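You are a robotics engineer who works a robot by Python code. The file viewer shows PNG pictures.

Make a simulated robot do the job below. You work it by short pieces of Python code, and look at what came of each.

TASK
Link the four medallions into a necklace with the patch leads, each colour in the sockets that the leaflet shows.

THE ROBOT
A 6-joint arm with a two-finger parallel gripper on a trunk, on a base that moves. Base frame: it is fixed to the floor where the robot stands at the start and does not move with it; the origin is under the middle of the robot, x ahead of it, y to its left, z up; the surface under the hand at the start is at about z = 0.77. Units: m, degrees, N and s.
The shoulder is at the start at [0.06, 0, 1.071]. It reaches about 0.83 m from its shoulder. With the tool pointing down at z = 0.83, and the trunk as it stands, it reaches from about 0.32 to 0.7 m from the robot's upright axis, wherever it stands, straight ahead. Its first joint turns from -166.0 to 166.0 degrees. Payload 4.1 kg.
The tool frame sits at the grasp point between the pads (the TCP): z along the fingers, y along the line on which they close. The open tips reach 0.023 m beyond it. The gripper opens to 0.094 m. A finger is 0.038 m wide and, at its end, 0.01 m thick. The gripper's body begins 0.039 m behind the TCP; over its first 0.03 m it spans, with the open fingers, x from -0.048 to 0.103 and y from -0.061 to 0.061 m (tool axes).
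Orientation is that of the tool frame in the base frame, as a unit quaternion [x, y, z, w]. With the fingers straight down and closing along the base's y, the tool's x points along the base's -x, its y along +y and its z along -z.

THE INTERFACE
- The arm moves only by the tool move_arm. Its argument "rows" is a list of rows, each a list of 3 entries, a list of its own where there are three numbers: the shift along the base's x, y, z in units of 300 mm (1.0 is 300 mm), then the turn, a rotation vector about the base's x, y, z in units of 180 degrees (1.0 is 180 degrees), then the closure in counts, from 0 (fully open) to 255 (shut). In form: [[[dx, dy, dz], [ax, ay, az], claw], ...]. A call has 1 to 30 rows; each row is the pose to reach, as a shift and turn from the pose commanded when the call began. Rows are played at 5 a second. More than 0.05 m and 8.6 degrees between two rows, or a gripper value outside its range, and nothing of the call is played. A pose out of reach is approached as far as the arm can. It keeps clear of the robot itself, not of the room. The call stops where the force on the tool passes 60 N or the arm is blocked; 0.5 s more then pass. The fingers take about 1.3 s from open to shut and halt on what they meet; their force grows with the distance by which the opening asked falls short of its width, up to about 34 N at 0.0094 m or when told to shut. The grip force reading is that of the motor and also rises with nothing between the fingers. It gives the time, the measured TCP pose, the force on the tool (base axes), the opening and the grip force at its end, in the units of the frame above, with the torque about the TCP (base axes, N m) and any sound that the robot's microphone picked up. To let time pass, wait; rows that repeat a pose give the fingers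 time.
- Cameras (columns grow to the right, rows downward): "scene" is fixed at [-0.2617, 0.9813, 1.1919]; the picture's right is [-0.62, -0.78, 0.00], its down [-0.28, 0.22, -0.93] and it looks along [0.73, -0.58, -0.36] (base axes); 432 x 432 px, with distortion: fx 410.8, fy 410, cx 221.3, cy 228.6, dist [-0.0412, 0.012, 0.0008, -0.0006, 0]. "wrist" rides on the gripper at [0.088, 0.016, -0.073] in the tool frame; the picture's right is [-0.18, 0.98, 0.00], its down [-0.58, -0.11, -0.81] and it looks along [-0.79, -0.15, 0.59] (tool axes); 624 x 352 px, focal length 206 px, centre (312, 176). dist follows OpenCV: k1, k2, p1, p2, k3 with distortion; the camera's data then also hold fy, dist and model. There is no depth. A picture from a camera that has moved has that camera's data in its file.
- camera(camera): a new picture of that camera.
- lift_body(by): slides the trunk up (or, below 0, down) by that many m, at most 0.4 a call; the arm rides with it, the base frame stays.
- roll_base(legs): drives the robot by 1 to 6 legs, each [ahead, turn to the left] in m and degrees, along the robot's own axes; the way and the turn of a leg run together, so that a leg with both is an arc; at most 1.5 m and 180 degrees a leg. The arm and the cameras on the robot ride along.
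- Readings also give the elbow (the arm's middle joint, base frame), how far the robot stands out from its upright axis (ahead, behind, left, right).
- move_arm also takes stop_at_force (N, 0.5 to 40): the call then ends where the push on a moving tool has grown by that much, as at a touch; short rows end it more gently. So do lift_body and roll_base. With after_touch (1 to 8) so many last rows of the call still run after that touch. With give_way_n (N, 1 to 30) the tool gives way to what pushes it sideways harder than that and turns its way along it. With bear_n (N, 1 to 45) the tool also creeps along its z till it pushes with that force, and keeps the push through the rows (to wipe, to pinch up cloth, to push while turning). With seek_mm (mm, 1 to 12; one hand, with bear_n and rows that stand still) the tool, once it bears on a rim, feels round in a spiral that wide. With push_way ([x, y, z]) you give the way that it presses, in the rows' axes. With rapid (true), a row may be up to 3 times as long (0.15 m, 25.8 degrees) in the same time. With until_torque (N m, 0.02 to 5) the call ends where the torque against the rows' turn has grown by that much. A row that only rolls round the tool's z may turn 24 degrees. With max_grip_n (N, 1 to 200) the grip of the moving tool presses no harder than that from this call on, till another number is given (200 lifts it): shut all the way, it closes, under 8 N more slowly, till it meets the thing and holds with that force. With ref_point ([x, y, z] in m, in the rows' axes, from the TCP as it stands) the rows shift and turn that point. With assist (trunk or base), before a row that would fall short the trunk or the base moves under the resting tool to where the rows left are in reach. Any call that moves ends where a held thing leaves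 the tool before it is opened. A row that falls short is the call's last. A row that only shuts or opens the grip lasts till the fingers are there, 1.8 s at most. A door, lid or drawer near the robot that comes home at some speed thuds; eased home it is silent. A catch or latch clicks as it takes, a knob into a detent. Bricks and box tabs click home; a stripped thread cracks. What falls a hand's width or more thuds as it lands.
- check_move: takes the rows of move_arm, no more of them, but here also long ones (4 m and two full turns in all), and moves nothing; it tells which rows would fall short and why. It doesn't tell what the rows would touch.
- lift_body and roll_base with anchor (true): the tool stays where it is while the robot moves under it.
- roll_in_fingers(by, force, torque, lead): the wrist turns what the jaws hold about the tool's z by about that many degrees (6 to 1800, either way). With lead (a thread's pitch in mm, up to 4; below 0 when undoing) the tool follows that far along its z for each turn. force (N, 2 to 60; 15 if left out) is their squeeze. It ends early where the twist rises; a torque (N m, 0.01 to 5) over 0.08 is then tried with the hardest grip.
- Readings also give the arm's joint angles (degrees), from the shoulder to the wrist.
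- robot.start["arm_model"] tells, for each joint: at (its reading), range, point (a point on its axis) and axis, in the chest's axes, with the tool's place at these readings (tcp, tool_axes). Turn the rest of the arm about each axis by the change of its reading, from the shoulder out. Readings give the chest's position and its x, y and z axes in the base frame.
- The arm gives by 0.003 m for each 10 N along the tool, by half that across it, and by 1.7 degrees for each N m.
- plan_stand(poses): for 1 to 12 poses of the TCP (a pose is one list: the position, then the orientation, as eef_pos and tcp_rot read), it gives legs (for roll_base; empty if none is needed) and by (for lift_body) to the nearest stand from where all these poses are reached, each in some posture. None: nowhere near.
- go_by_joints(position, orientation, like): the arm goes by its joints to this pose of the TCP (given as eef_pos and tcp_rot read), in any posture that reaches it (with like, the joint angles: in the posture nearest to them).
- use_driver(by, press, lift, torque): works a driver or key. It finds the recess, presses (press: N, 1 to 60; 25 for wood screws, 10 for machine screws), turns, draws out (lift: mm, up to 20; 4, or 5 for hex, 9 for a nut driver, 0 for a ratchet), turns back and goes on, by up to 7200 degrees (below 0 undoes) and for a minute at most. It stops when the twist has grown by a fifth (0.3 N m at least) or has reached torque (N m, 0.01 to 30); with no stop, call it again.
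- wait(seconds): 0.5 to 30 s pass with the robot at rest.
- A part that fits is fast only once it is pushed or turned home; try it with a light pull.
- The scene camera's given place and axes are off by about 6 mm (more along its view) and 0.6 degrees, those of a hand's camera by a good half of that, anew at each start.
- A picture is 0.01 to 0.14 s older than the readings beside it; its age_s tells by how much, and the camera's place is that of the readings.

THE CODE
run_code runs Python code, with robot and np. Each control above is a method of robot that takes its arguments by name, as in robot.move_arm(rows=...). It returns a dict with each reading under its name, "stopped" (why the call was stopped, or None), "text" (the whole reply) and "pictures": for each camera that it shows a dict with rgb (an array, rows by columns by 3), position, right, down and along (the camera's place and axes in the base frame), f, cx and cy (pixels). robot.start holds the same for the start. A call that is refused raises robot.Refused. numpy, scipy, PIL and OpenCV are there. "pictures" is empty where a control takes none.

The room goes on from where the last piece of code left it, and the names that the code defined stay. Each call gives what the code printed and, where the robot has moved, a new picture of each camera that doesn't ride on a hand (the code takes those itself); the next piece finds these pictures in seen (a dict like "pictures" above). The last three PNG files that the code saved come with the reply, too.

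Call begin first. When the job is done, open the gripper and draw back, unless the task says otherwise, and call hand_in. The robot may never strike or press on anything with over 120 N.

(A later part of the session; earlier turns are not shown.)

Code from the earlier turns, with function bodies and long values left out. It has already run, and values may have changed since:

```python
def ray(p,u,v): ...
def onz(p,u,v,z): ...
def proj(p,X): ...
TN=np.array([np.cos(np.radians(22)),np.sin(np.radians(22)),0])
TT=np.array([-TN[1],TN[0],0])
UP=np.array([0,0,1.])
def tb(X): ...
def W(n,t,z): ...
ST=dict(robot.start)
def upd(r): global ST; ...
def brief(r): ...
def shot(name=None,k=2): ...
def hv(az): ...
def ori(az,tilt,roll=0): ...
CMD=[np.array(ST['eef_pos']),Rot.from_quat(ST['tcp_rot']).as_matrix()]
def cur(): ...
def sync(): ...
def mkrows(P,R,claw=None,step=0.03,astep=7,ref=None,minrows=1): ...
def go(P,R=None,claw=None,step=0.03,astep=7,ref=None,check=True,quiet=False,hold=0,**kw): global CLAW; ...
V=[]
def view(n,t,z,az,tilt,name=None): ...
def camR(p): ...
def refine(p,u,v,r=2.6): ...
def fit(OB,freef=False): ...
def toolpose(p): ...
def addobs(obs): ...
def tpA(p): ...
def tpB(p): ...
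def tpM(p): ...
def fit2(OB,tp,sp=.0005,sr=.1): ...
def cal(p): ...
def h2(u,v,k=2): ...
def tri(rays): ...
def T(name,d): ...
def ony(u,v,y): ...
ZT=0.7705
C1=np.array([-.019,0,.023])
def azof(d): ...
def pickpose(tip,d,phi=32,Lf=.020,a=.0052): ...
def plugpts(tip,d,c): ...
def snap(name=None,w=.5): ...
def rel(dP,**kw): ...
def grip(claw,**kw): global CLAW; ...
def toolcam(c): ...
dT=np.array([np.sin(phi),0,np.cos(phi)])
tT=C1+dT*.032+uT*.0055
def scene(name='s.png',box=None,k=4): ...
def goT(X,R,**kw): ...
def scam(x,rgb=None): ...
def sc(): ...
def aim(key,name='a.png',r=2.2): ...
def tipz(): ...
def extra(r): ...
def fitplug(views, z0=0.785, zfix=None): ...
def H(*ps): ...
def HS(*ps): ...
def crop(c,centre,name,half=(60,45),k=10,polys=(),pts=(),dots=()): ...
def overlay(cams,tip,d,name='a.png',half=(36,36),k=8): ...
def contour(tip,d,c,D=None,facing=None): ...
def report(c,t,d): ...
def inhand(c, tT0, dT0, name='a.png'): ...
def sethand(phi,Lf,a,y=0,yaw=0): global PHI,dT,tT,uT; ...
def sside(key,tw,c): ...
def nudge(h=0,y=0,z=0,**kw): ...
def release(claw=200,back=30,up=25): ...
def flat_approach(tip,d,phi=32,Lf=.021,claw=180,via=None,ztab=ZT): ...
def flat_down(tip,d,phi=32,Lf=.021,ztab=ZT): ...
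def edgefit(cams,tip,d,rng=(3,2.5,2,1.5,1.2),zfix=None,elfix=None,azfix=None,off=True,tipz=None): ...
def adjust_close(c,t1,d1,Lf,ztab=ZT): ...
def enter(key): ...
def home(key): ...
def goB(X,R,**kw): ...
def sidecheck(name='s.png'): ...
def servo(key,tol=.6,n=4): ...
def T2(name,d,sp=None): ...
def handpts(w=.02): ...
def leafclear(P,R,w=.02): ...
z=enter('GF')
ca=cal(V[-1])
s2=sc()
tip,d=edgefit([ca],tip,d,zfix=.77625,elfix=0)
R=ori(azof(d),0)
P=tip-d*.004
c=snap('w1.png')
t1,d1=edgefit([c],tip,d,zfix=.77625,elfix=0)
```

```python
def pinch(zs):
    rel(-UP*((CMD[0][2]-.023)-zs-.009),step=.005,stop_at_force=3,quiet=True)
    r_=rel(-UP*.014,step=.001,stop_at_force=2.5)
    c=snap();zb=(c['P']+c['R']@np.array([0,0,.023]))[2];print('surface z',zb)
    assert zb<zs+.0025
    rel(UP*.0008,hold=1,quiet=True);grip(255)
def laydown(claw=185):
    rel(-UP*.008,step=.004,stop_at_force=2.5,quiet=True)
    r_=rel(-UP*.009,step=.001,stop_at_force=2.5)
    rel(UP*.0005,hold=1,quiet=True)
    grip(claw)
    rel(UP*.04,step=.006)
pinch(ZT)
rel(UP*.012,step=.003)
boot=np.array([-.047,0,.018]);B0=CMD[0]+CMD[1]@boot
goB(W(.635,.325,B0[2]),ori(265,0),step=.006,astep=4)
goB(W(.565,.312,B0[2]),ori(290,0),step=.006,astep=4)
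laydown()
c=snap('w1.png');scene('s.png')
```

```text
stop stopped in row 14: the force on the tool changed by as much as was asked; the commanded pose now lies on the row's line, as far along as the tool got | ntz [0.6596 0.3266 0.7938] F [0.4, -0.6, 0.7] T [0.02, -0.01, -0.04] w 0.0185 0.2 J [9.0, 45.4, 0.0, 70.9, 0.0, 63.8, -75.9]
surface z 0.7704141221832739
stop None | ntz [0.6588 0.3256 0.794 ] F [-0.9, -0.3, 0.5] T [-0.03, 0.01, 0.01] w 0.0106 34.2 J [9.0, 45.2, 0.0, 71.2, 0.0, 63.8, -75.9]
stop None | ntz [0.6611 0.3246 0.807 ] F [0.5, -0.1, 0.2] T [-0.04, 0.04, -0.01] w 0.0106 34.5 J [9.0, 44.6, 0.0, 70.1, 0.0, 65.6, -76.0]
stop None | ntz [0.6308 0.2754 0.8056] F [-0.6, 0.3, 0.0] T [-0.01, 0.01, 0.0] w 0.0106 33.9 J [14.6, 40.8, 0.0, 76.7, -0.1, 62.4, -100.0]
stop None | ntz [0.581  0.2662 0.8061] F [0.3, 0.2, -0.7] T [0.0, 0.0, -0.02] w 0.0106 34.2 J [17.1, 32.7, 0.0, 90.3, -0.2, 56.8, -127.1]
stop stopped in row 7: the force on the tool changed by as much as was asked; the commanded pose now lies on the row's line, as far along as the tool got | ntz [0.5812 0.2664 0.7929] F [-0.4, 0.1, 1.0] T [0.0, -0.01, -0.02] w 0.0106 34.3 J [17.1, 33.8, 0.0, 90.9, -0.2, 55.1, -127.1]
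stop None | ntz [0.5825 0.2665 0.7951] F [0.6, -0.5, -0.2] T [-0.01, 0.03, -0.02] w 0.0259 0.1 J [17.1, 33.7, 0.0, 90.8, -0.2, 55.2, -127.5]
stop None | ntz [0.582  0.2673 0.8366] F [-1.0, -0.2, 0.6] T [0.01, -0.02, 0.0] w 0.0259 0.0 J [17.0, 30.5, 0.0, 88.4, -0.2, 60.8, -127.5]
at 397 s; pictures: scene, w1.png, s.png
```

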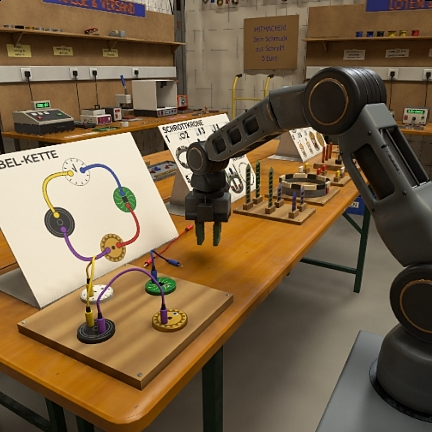

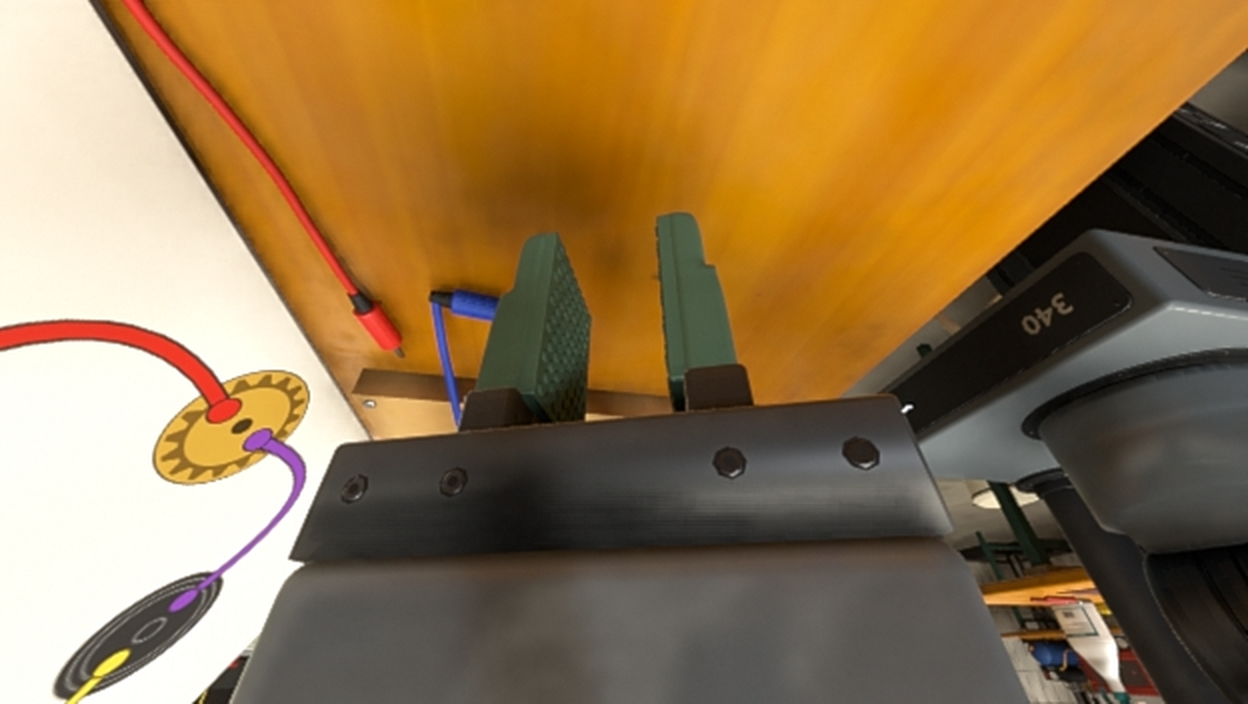

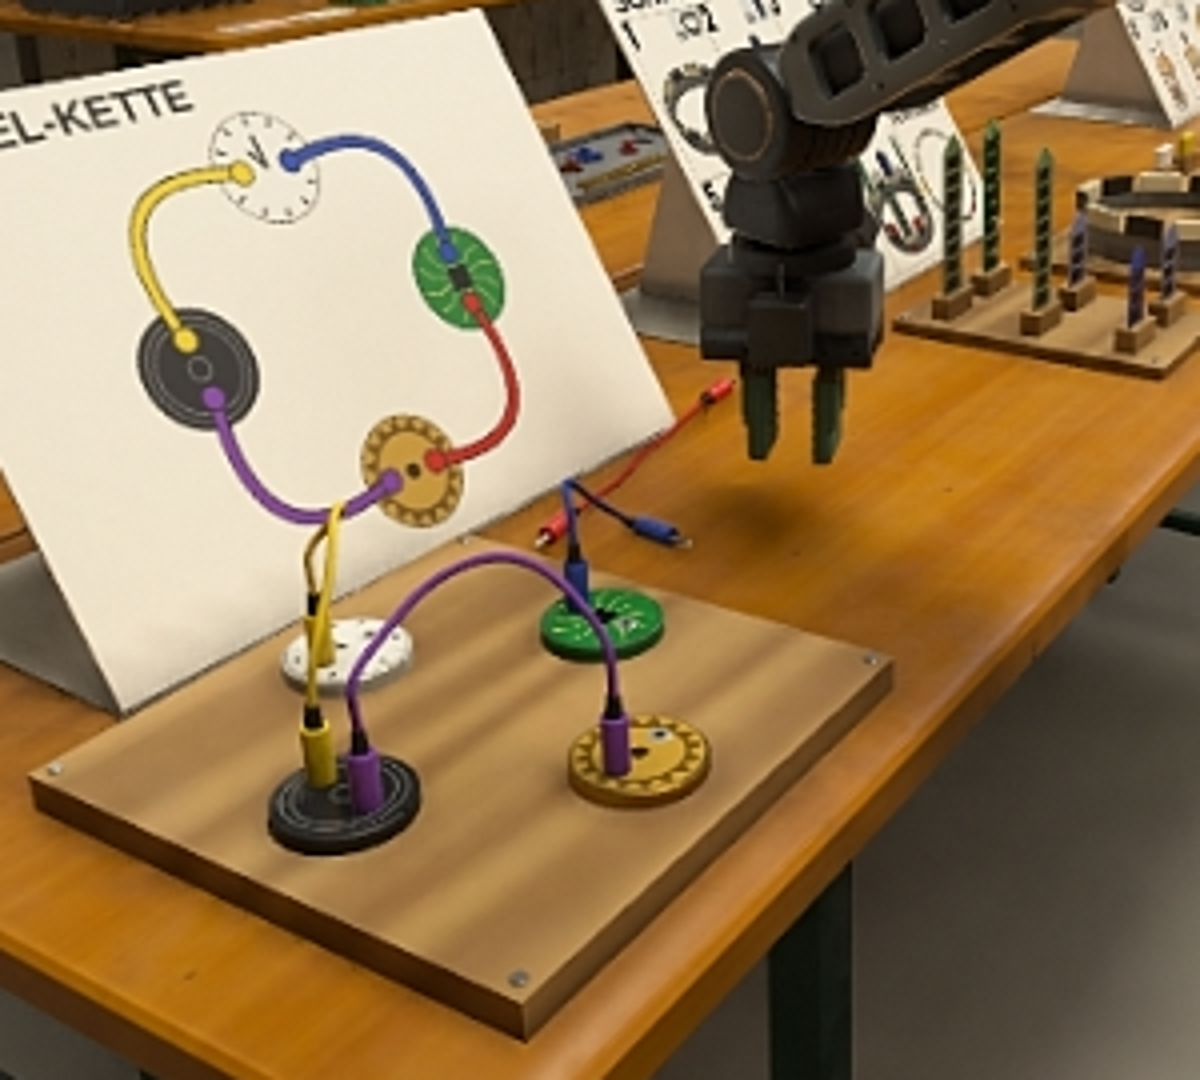

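```python
s2=sc()
tip,d=fitplug([(s2,HS((691,545),None,None,(630,521)),1),(c,H(None,None,(455,301),(432,297)),1)],z0=.776,zfix=.77625)
go(CMD[0]+UP*.04,quiet=True)
R=ori(azof(d),0);P=tip-d*.010;P[2]=ZT+.023
print(leafclear(P,R))
go(P+UP*.075-TT*.02,ori(230,0),quiet=True)
go(P+UP*.05,R,claw=195,quiet=True)
c=snap('w1.png')
t1,d1=edgefit([c],tip,d,zfix=.77625,elfix=0,rng=(5,4,3,2,1.5,1.2))
overlay([c],t1,d1,'a.png',half=(45,48),k=7);scene('s.png')
print(c['R'].T@(t1-c['P']),c['R'].T@d1)
for az in(265,272,280):
    print(az,leafclear(*pickpose(W(.652,.322,.7762)+hv(az)*.05,hv(az),38)))
```

```text
tip [0.6083 0.3364 0.7761] az 171.0 el -0.3 mid [0.635  0.3322 0.7763] boot [0.6577 0.3286 0.7764] rms 0.23
(np.float64(82.4), np.float64(112.5))
tip [0.6087 0.3352 0.7762] az 172.5 el -0.0 mid [0.6354 0.3317 0.7763] boot [0.6582 0.3287 0.7763] rms 0.15 [0. 0.]
[ 0.00945486 -0.00168311  0.06904664] [ 9.99806533e-01 -1.96575643e-02  6.90898541e-04]
265 (np.float64(26.1), np.float64(51.4))
272 (np.float64(30.8), np.float64(66.0))
280 (np.float64(37.1), np.float64(82.5))
at 403 s; pictures: scene, w1.png, a.png, s.png
```

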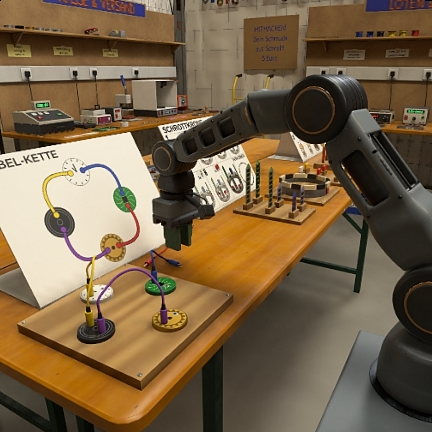

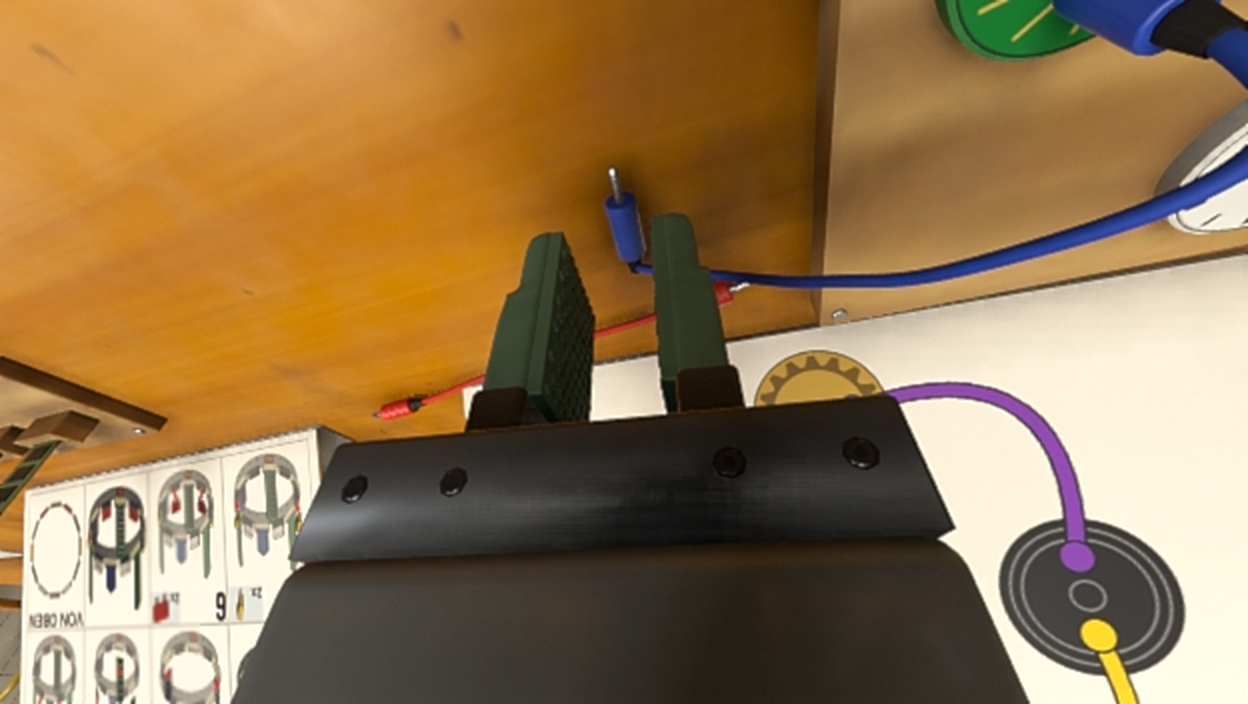

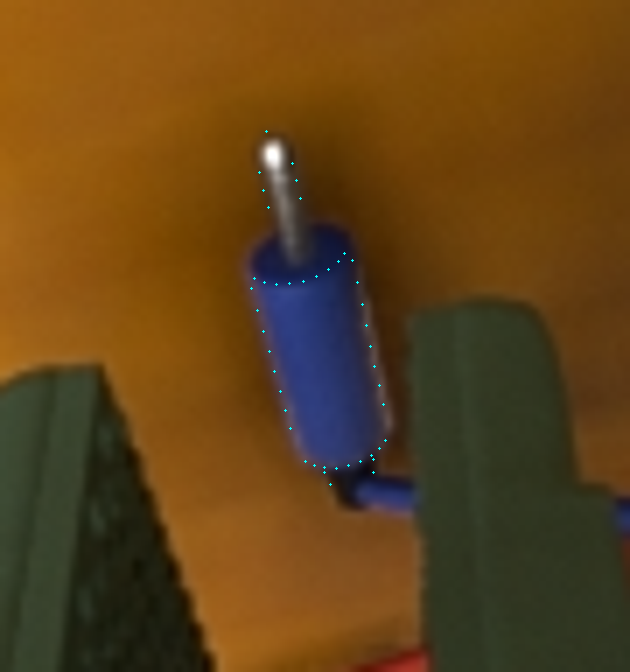

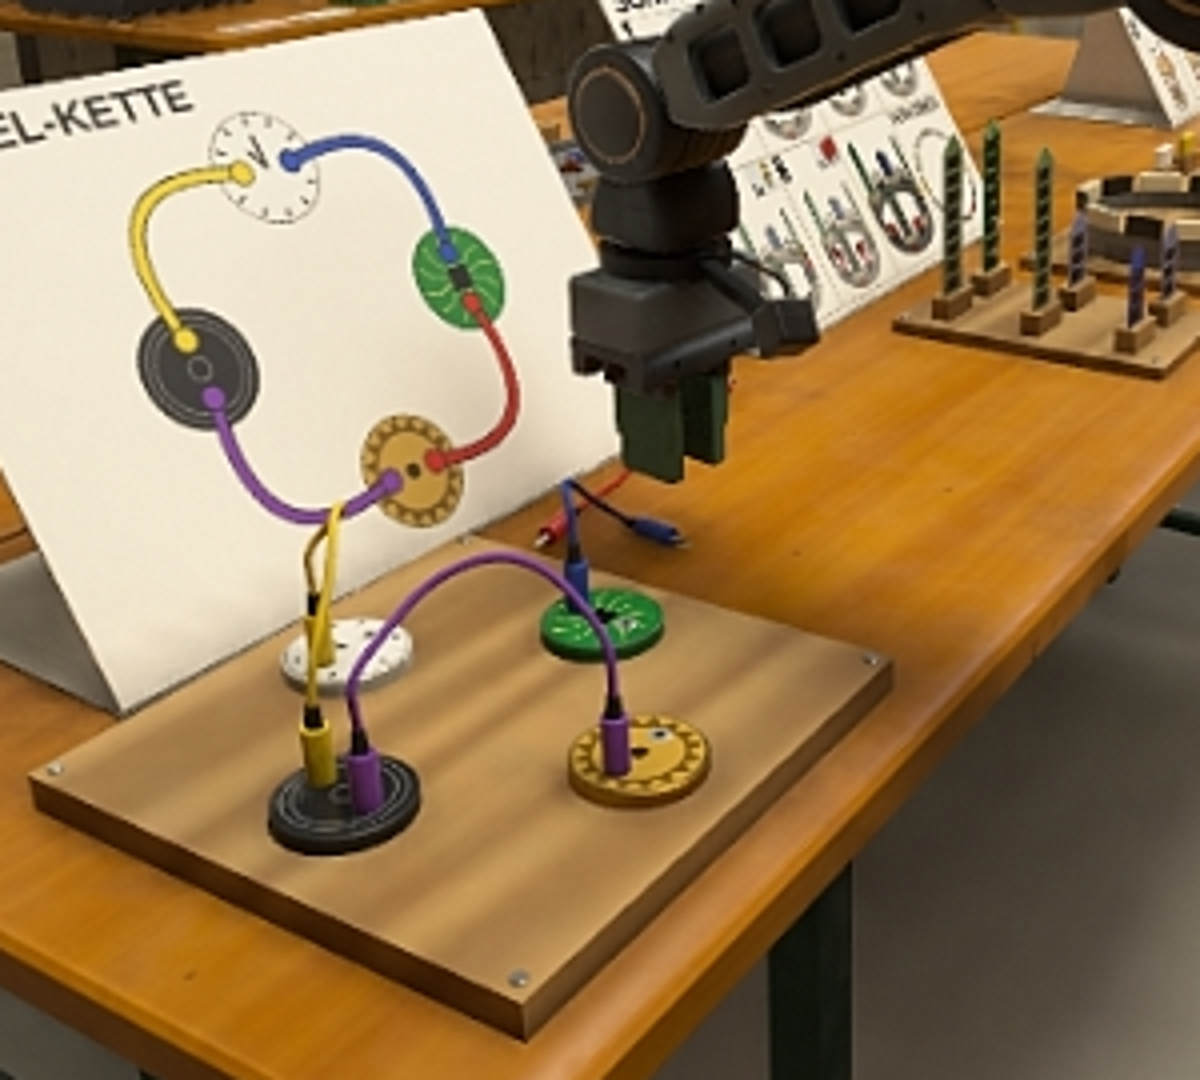

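```python
R=ori(azof(d1),0);P=t1-d1*.0145;P[2]=ZT+.023
go(P+UP*.025,R,step=.008)
c=snap();t1,d1=edgefit([c],t1,d1,zfix=.77625,elfix=0);tt=c['R'].T@(t1-c['P']);print(tt)
rel(c['R'][:,0]*(tt[0]-.0145)*.7+c['R'][:,1]*tt[1]*.7,hold=1,quiet=True)
pinch(ZT)
rel(UP*.012,step=.003)
boot=np.array([-.0355,0,.018]);B0=CMD[0]+CMD[1]@boot
goB(W(.62,.315,B0[2]),ori(235,0),step=.006,astep=4)
goB(W(.555,.314,B0[2]),ori(282,0),step=.006,astep=4)
rel(-UP*.008,step=.004,stop_at_force=2.5,quiet=True)
r_=rel(-UP*.009,step=.001,stop_at_force=2.5)
rel(UP*.0005,hold=1,quiet=True)
grip(218)
c=snap('w1.png',1);scene('s.png')
```

```text
stop None | ntz [0.624  0.3329 0.8207] F [-0.1, -0.3, 0.0] T [0.02, -0.01, 0.01] w 0.0225 0.0 J [8.8, 36.4, 0.0, 81.6, -0.1, 62.1, -1.7]
tip [0.609  0.3351 0.7763] az 171.7 el 0.0 mid [0.6357 0.3312 0.7763] boot [0.6584 0.3278 0.7762] rms 0.37 [-0.  0.]
[0.01517869 0.00074107 0.04444319]
stop stopped in row 15: the force on the tool changed by as much as was asked; the commanded pose now lies on the row's line, as far along as the tool got | ntz [0.6231 0.3346 0.7929] F [0.5, -0.2, 0.0] T [0.01, -0.01, 0.02] w 0.0225 0.1 J [8.6, 38.3, 0.0, 83.5, -0.1, 58.3, -1.5]
surface z 0.7709055435197809
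stop None | ntz [0.6232 0.3348 0.7929] F [0.5, 0.3, -0.3] T [0.0, -0.01, 0.0] w 0.0103 34.2 J [8.6, 38.3, 0.0, 83.5, -0.1, 58.3, -1.5]
stop None | ntz [0.6221 0.336  0.8055] F [0.3, -0.4, 0.3] T [0.02, 0.04, -0.03] w 0.0103 34.0 J [8.6, 37.1, 0.0, 83.1, -0.1, 59.8, -1.5]
stop None | ntz [0.5991 0.2846 0.8047] F [0.4, 0.4, 0.8] T [-0.01, -0.01, 0.0] w 0.0103 34.3 J [14.6, 35.1, 0.0, 86.6, 0.1, 58.4, -70.3]
stop None | ntz [0.5619 0.2785 0.8059] F [1.4, 1.1, -0.7] T [0.0, -0.04, 0.0] w 0.0103 33.9 J [16.4, 29.4, 0.0, 96.0, 0.1, 54.6, -118.9]
stop stopped in row 8: the force on the tool changed by as much as was asked; the commanded pose now lies on the row's line, as far along as the tool got | ntz [0.5614 0.2778 0.7921] F [0.5, 0.2, -0.2] T [0.04, -0.02, -0.02] w 0.0103 34.0 J [16.4, 30.5, 0.0, 96.7, 0.1, 52.9, -118.8]
stop None | ntz [0.5614 0.2778 0.7921] F [-1.2, 0.7, 0.1] T [0.01, -0.03, -0.04] w 0.0133 0.6 J [16.4, 30.5, 0.0, 96.7, 0.1, 52.9, -118.8]
at 426 s; pictures: scene, w1.png, s.png
```

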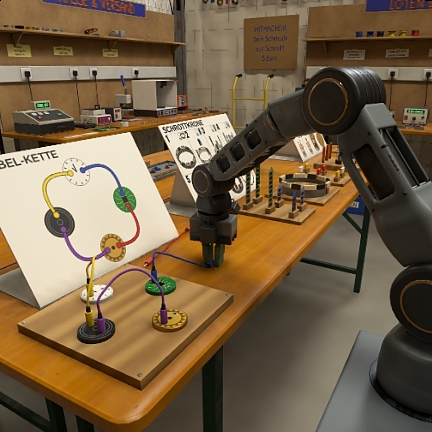

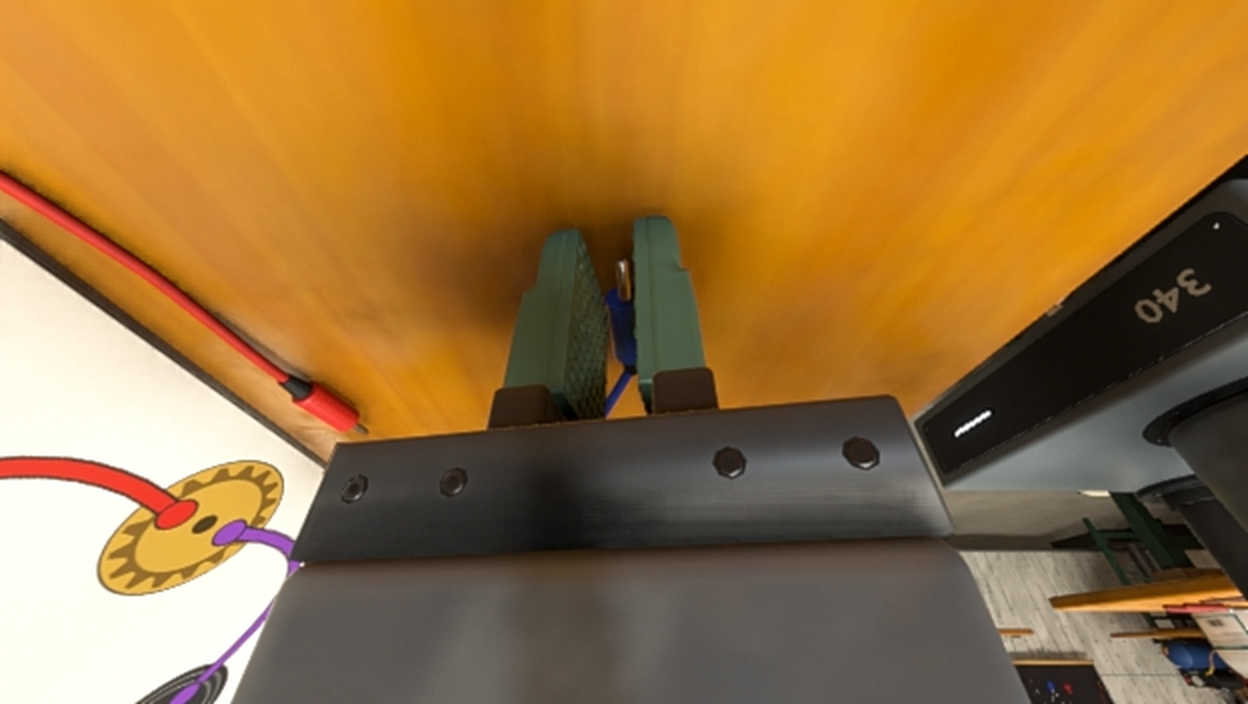

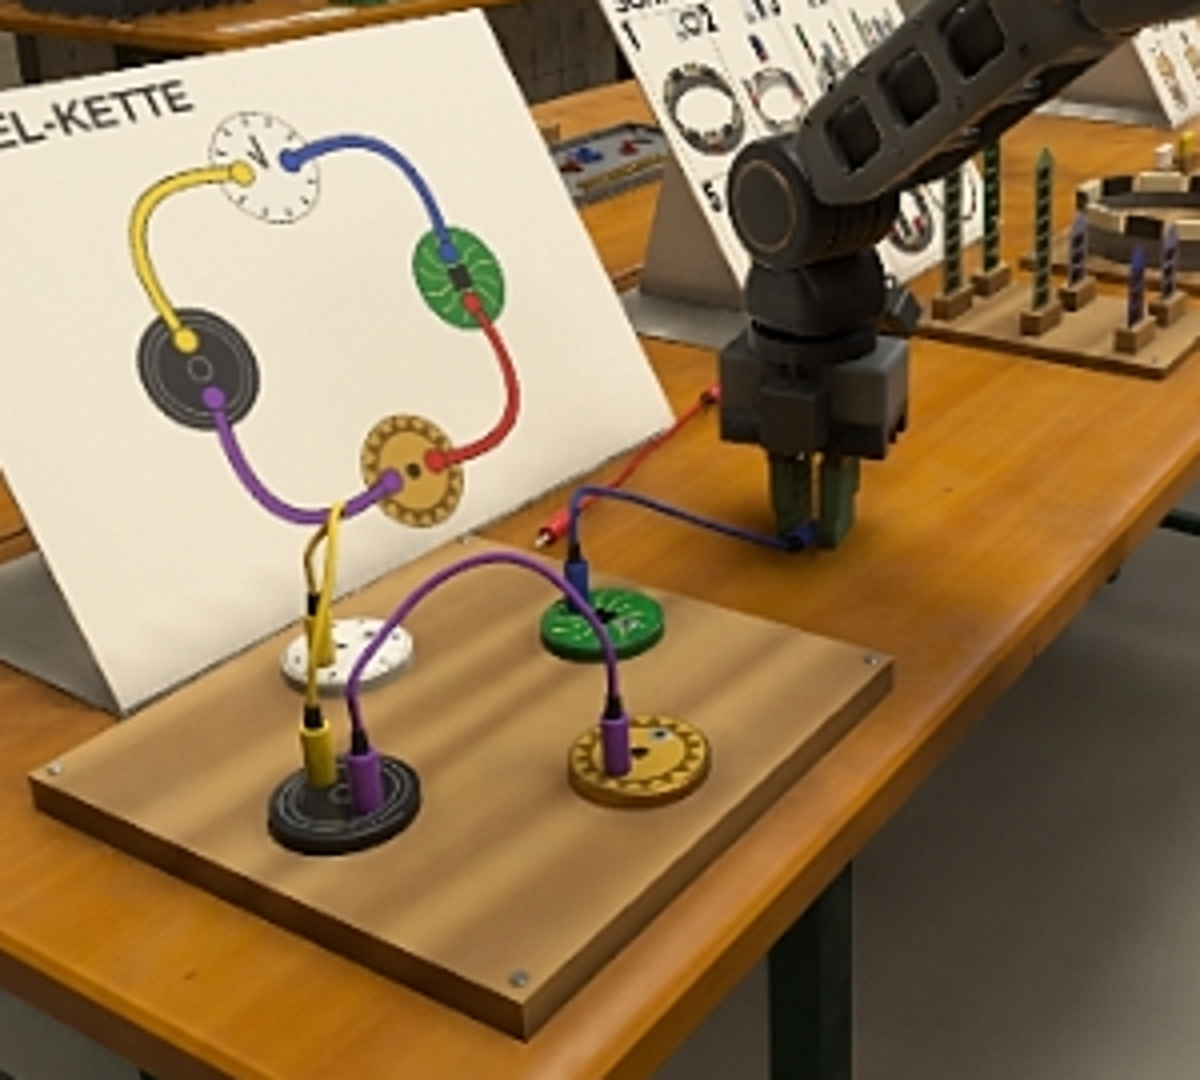

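```python
def tiltC1(az,tilt,lift=.001):
    X=CMD[0]+CMD[1]@C1+UP*lift;R=ori(az,tilt)
    return go(X-R@C1,R,ref=C1,astep=2.5,step=.01,stop_at_force=5)
tiltC1(282,30);scene('s1.png')
tiltC1(282,55,0)
c=snap('w1.png');scene('s.png');print('C1',tb(c['P']+c['R']@C1),ST.get('mean force'))
sethand(35,.0195,.0052);inhand(c,tT,dT)
```

```text
stop None | ntz [0.5587 0.2914 0.8001] F [-0.2, -0.1, -0.4] T [-0.01, 0.02, -0.01] w 0.0133 0.2 J [4.8, 26.0, 0.0, 107.2, -41.8, 45.5, -77.5]
stop None | ntz [0.5583 0.3042 0.8011] F [-0.3, 0.4, 0.9] T [-0.01, 0.02, 0.01] w 0.0132 0.0 J [-4.3, 30.4, 0.0, 111.3, -71.6, 58.5, -46.3]
C1 [0.55885648 0.29667942 0.77240136] [-0.13, 0.0, 0.05]
at 433 s; pictures: scene, w1.png, s.png, a.png
```

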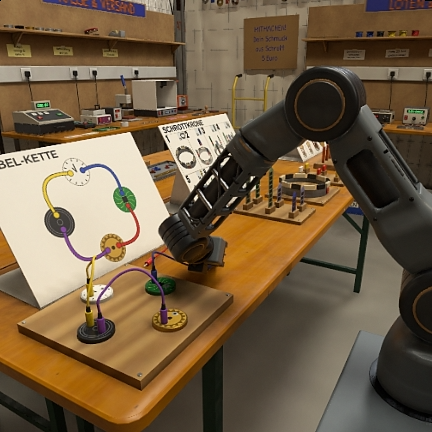

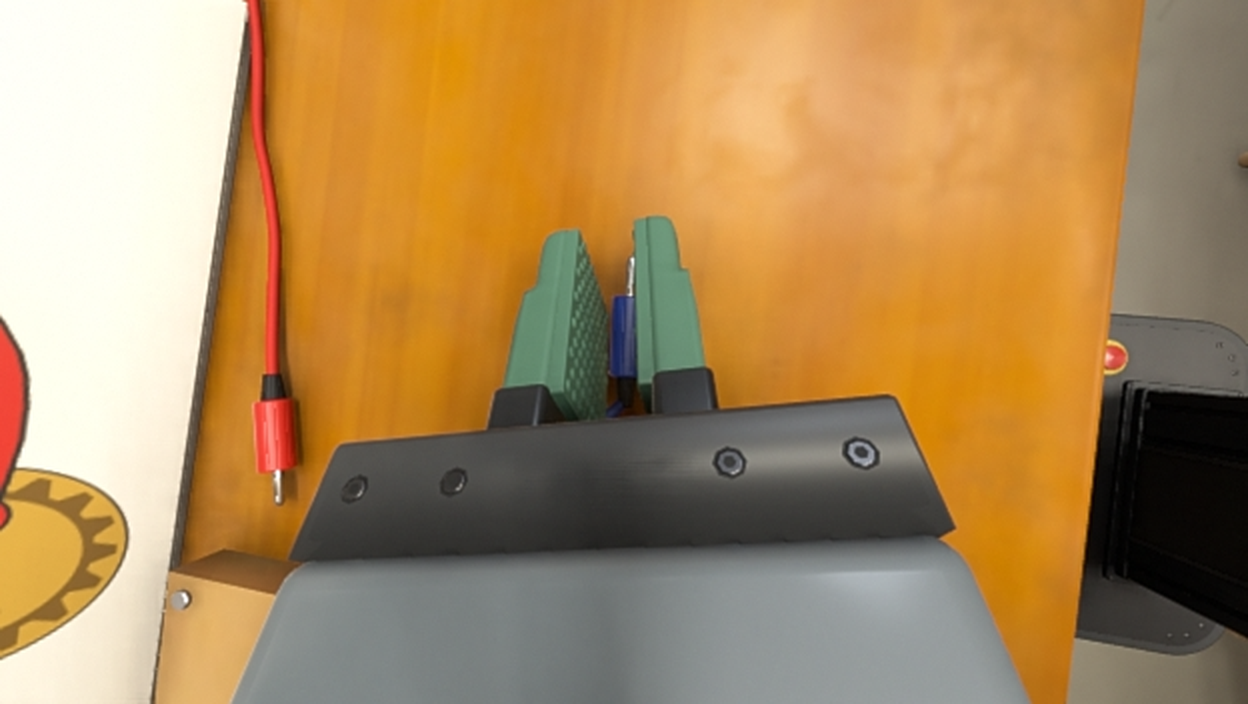

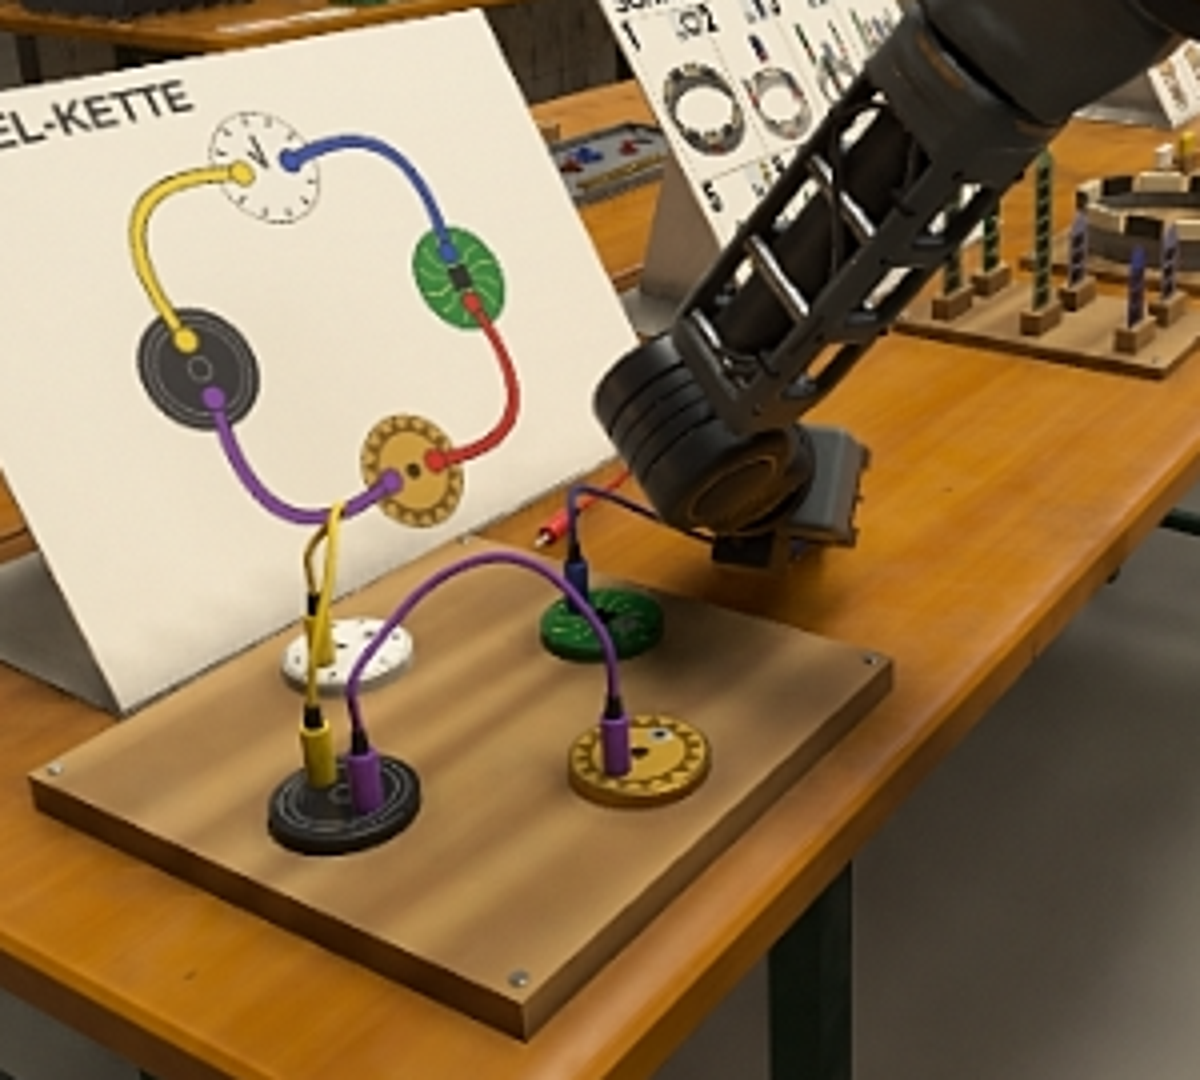

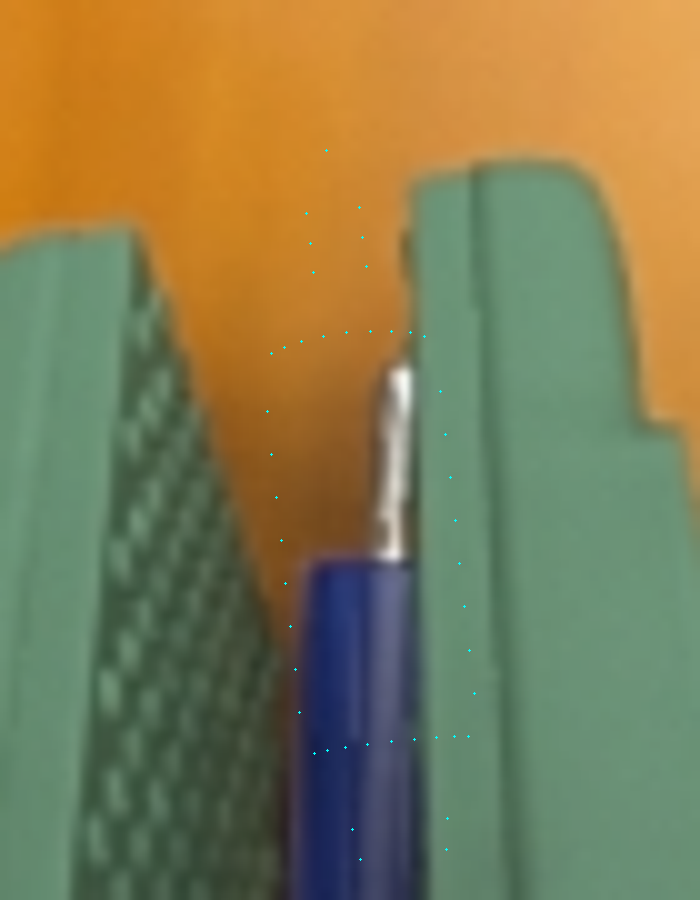

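```python
dd_=hv(282)
rel(-UP*.001,hold=1,quiet=True)
rel(-dd_*.0145,step=.002,stop_at_force=4)
c=snap('w1.png');print('C1',tb(c['P']+c['R']@C1),ST.get('mean force'));inhand(c,tT,dT)
```

```text
stop None | ntz [0.5549 0.319  0.7992] F [1.6, 0.0, 2.6] T [-0.01, -0.07, -0.02] w 0.0133 0.6 J [-6.2, 30.5, 0.0, 111.7, -70.6, 59.5, -45.3]
C1 [0.5558824  0.31174535 0.76984832] [0.57, -0.15, 2.69]
at 436 s; pictures: scene, w1.png, a.png
```

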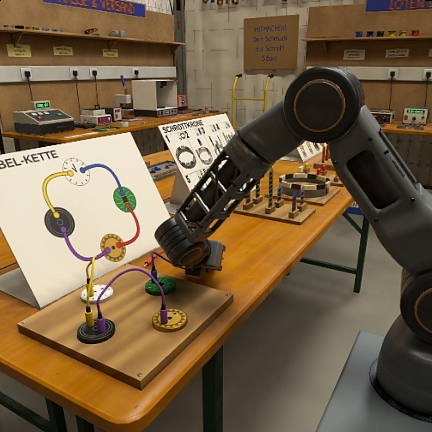

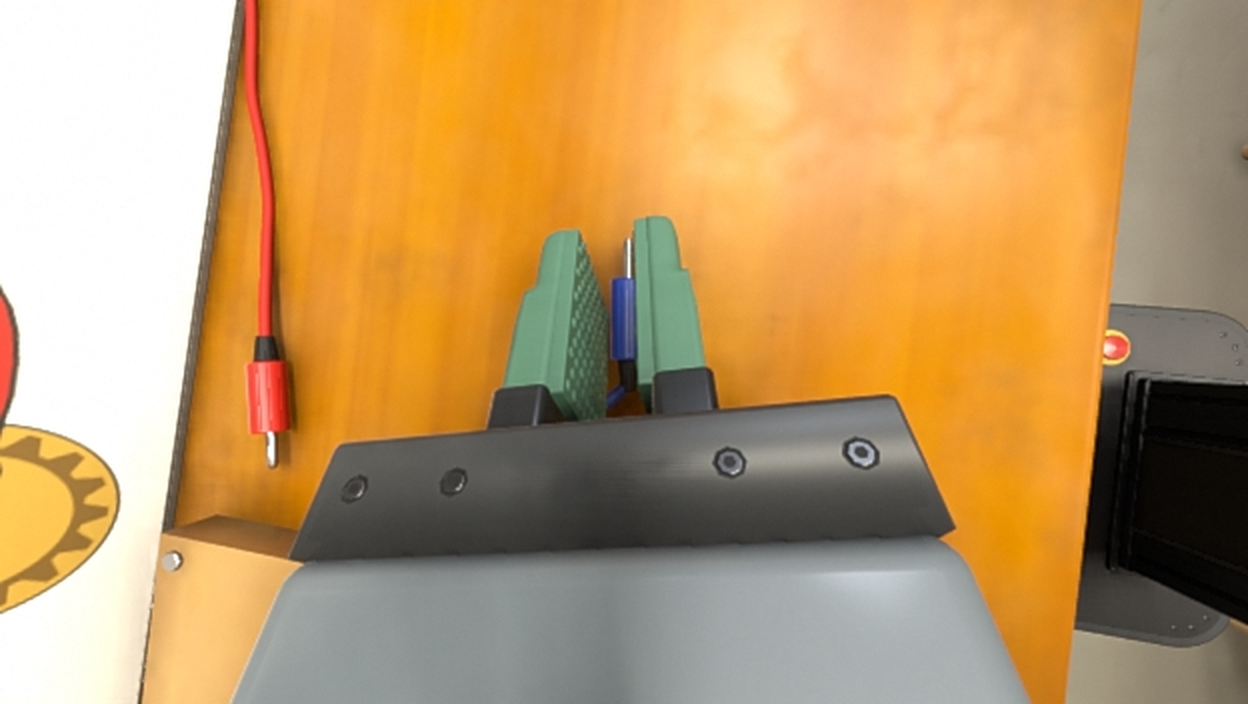

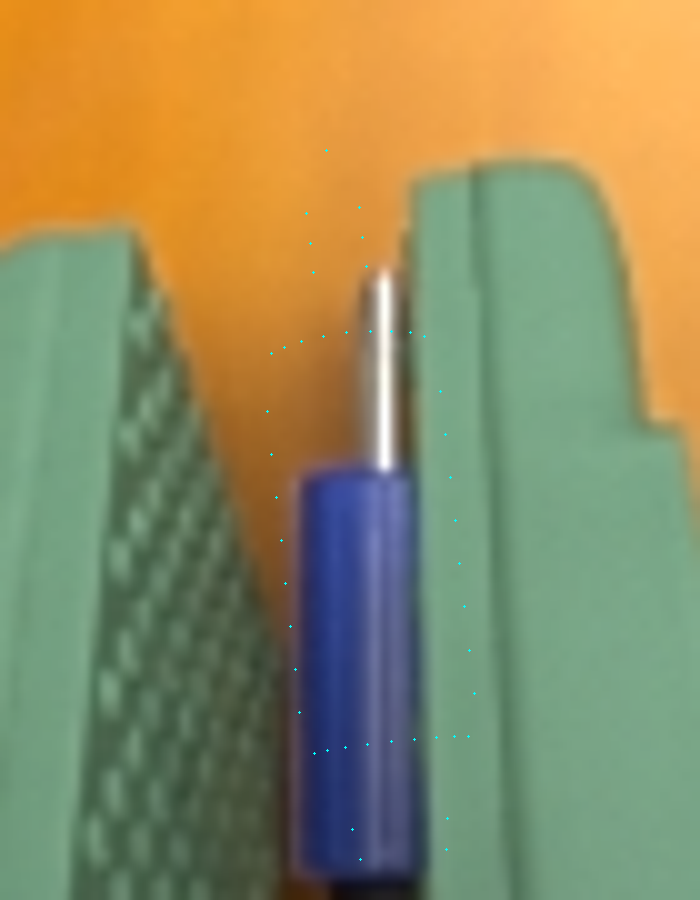

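```python
rel(UP*.0007,hold=1,quiet=True)
rel(-dd_*.008,step=.004,stop_at_force=4)
c=snap('w1.png');print('C1',tb(c['P']+c['R']@C1),ST.get('mean force'));inhand(c,tT,dT)
```

```text
stop None | ntz [0.5523 0.3265 0.8005] F [0.4, -1.0, -1.0] T [-0.01, -0.01, -0.01] w 0.0132 0.1 J [-7.3, 30.2, 0.0, 111.8, -69.7, 60.1, -45.3]
C1 [0.55389083 0.31933392 0.7713741 ] [-0.12, 0.07, 0.16]
at 438 s; pictures: scene, w1.png, a.png
```

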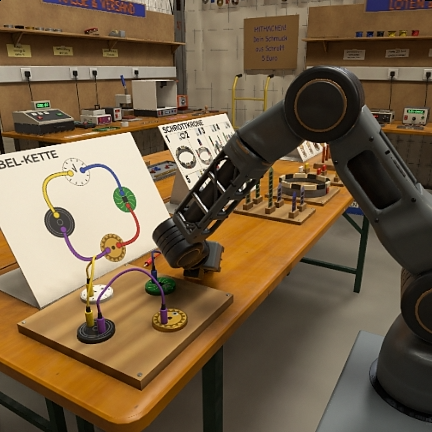

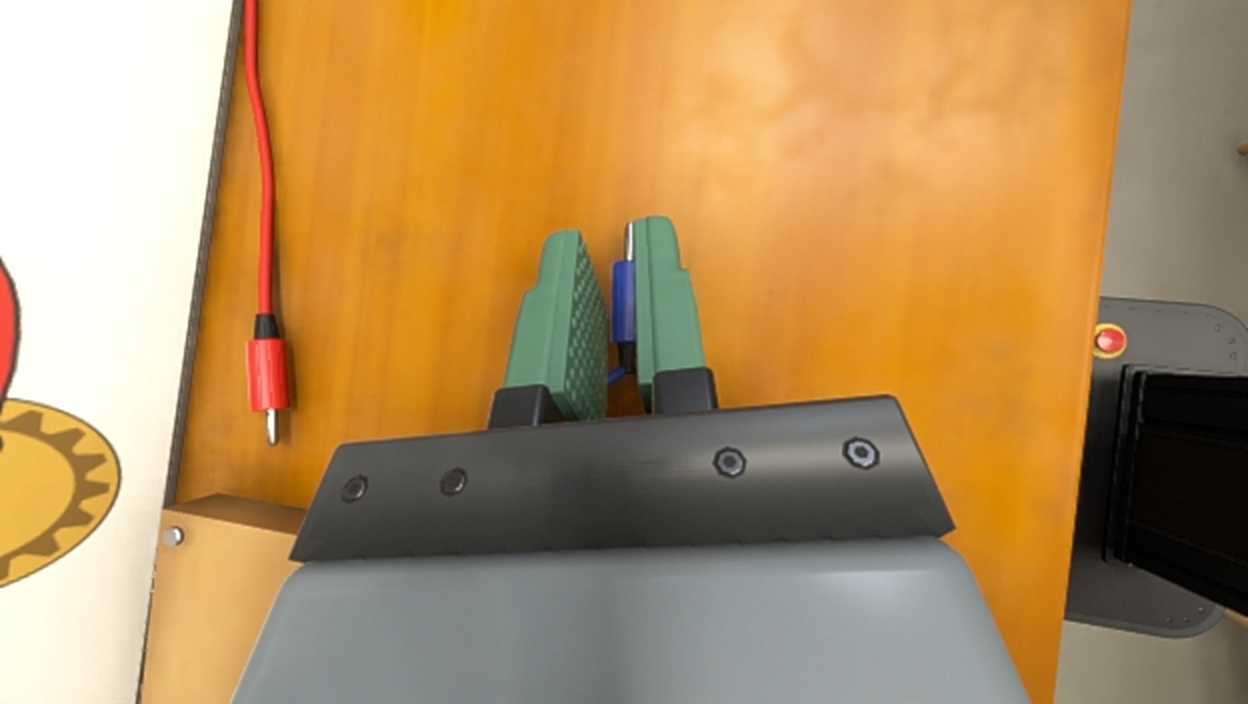

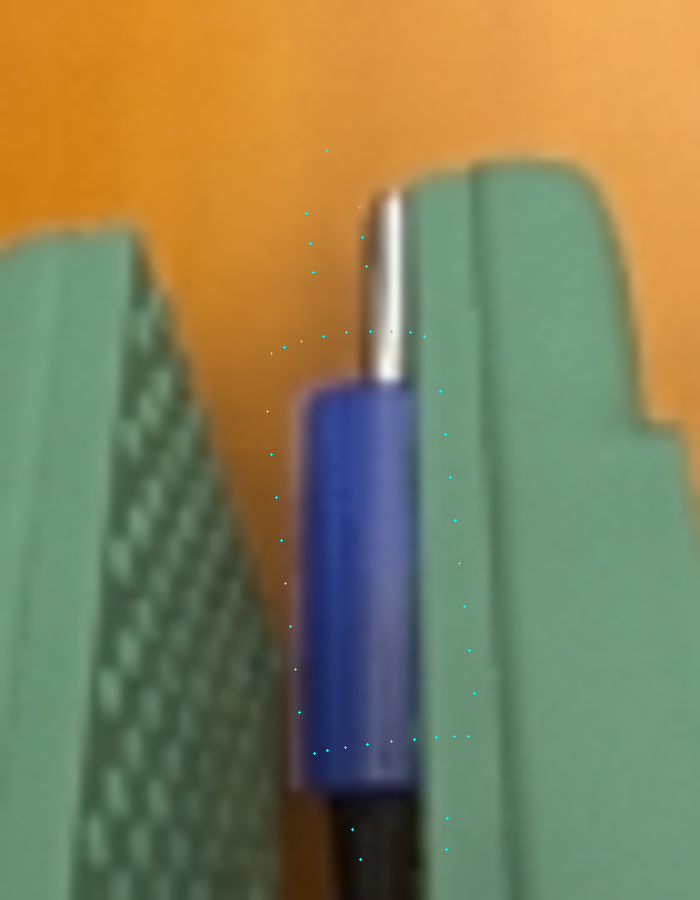

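```python
rel(-dd_*.004,step=.004,stop_at_force=3)
c=snap();print('C1',tb(c['P']+c['R']@C1),ST.get('mean force'));inhand(c,tT,dT,'b.png')
grip(255)
rel(UP*.025,step=.004)
c=snap();inhand(c,tT,dT)
```

```text
stop None | ntz [0.5508 0.3298 0.8007] F [0.7, -0.2, 0.7] T [-0.04, 0.01, 0.0] w 0.0132 0.0 J [-7.8, 29.9, 0.0, 112.1, -69.5, 60.4, -45.1]
C1 [0.55226029 0.32272844 0.77204559] [-0.06, 0.25, 0.05]
stop None | ntz [0.5509 0.3299 0.8005] F [0.3, -0.2, -0.5] T [0.03, -0.01, 0.02] w 0.0105 34.1 J [-7.8, 30.0, 0.0, 112.1, -69.4, 60.4, -45.2]
stop None | ntz [0.5504 0.3302 0.8242] F [0.2, -0.5, -0.3] T [-0.02, 0.05, 0.01] w 0.0105 34.2 J [-7.9, 26.8, 0.0, 111.9, -67.6, 61.7, -48.7]
at 442 s; pictures: scene, b.png, a.png
```

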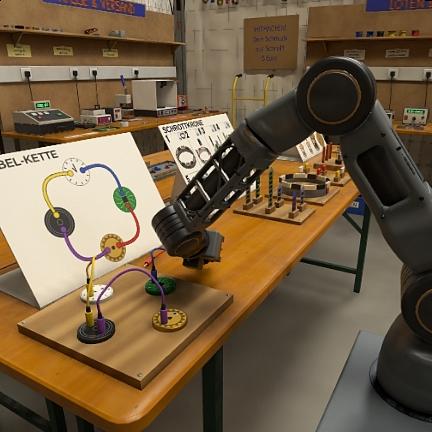

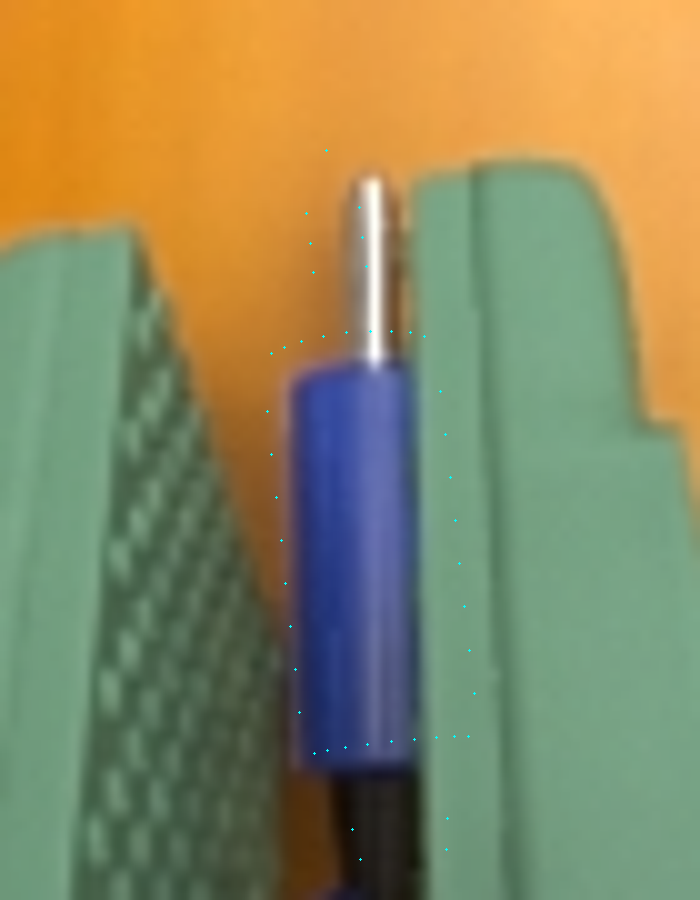

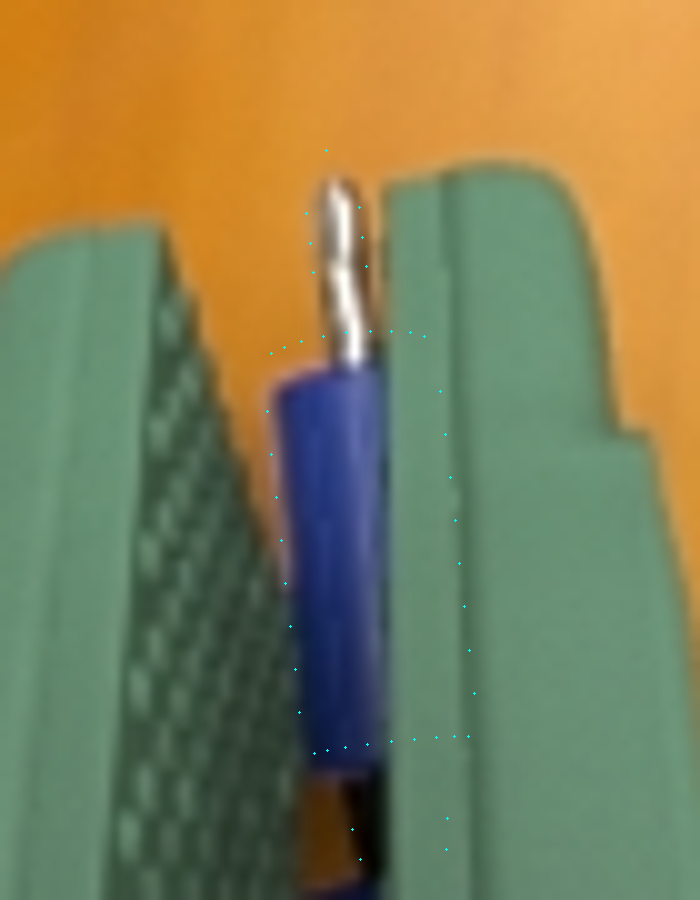

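```python
sethand(35,.0172,.0046,.0004)
goT(W(.58,.33,.84),ori(270,20),step=.008,astep=4,quiet=True)
goT(W(.60,.36,.85),ori(235,0),step=.008,astep=4)
c=sidecheck();inhand(c,tT,dT);scene('s1.png')
```

```text
stop None | ntz [0.6024 0.3624 0.8972] F [-0.3, 0.5, 0.2] T [0.01, 0.0, 0.01] w 0.0105 33.5 J [5.8, 27.2, 0.0, 82.7, -0.1, 70.2, -61.5]
at 448 s; pictures: scene, s.png, a.png, s1.png
```

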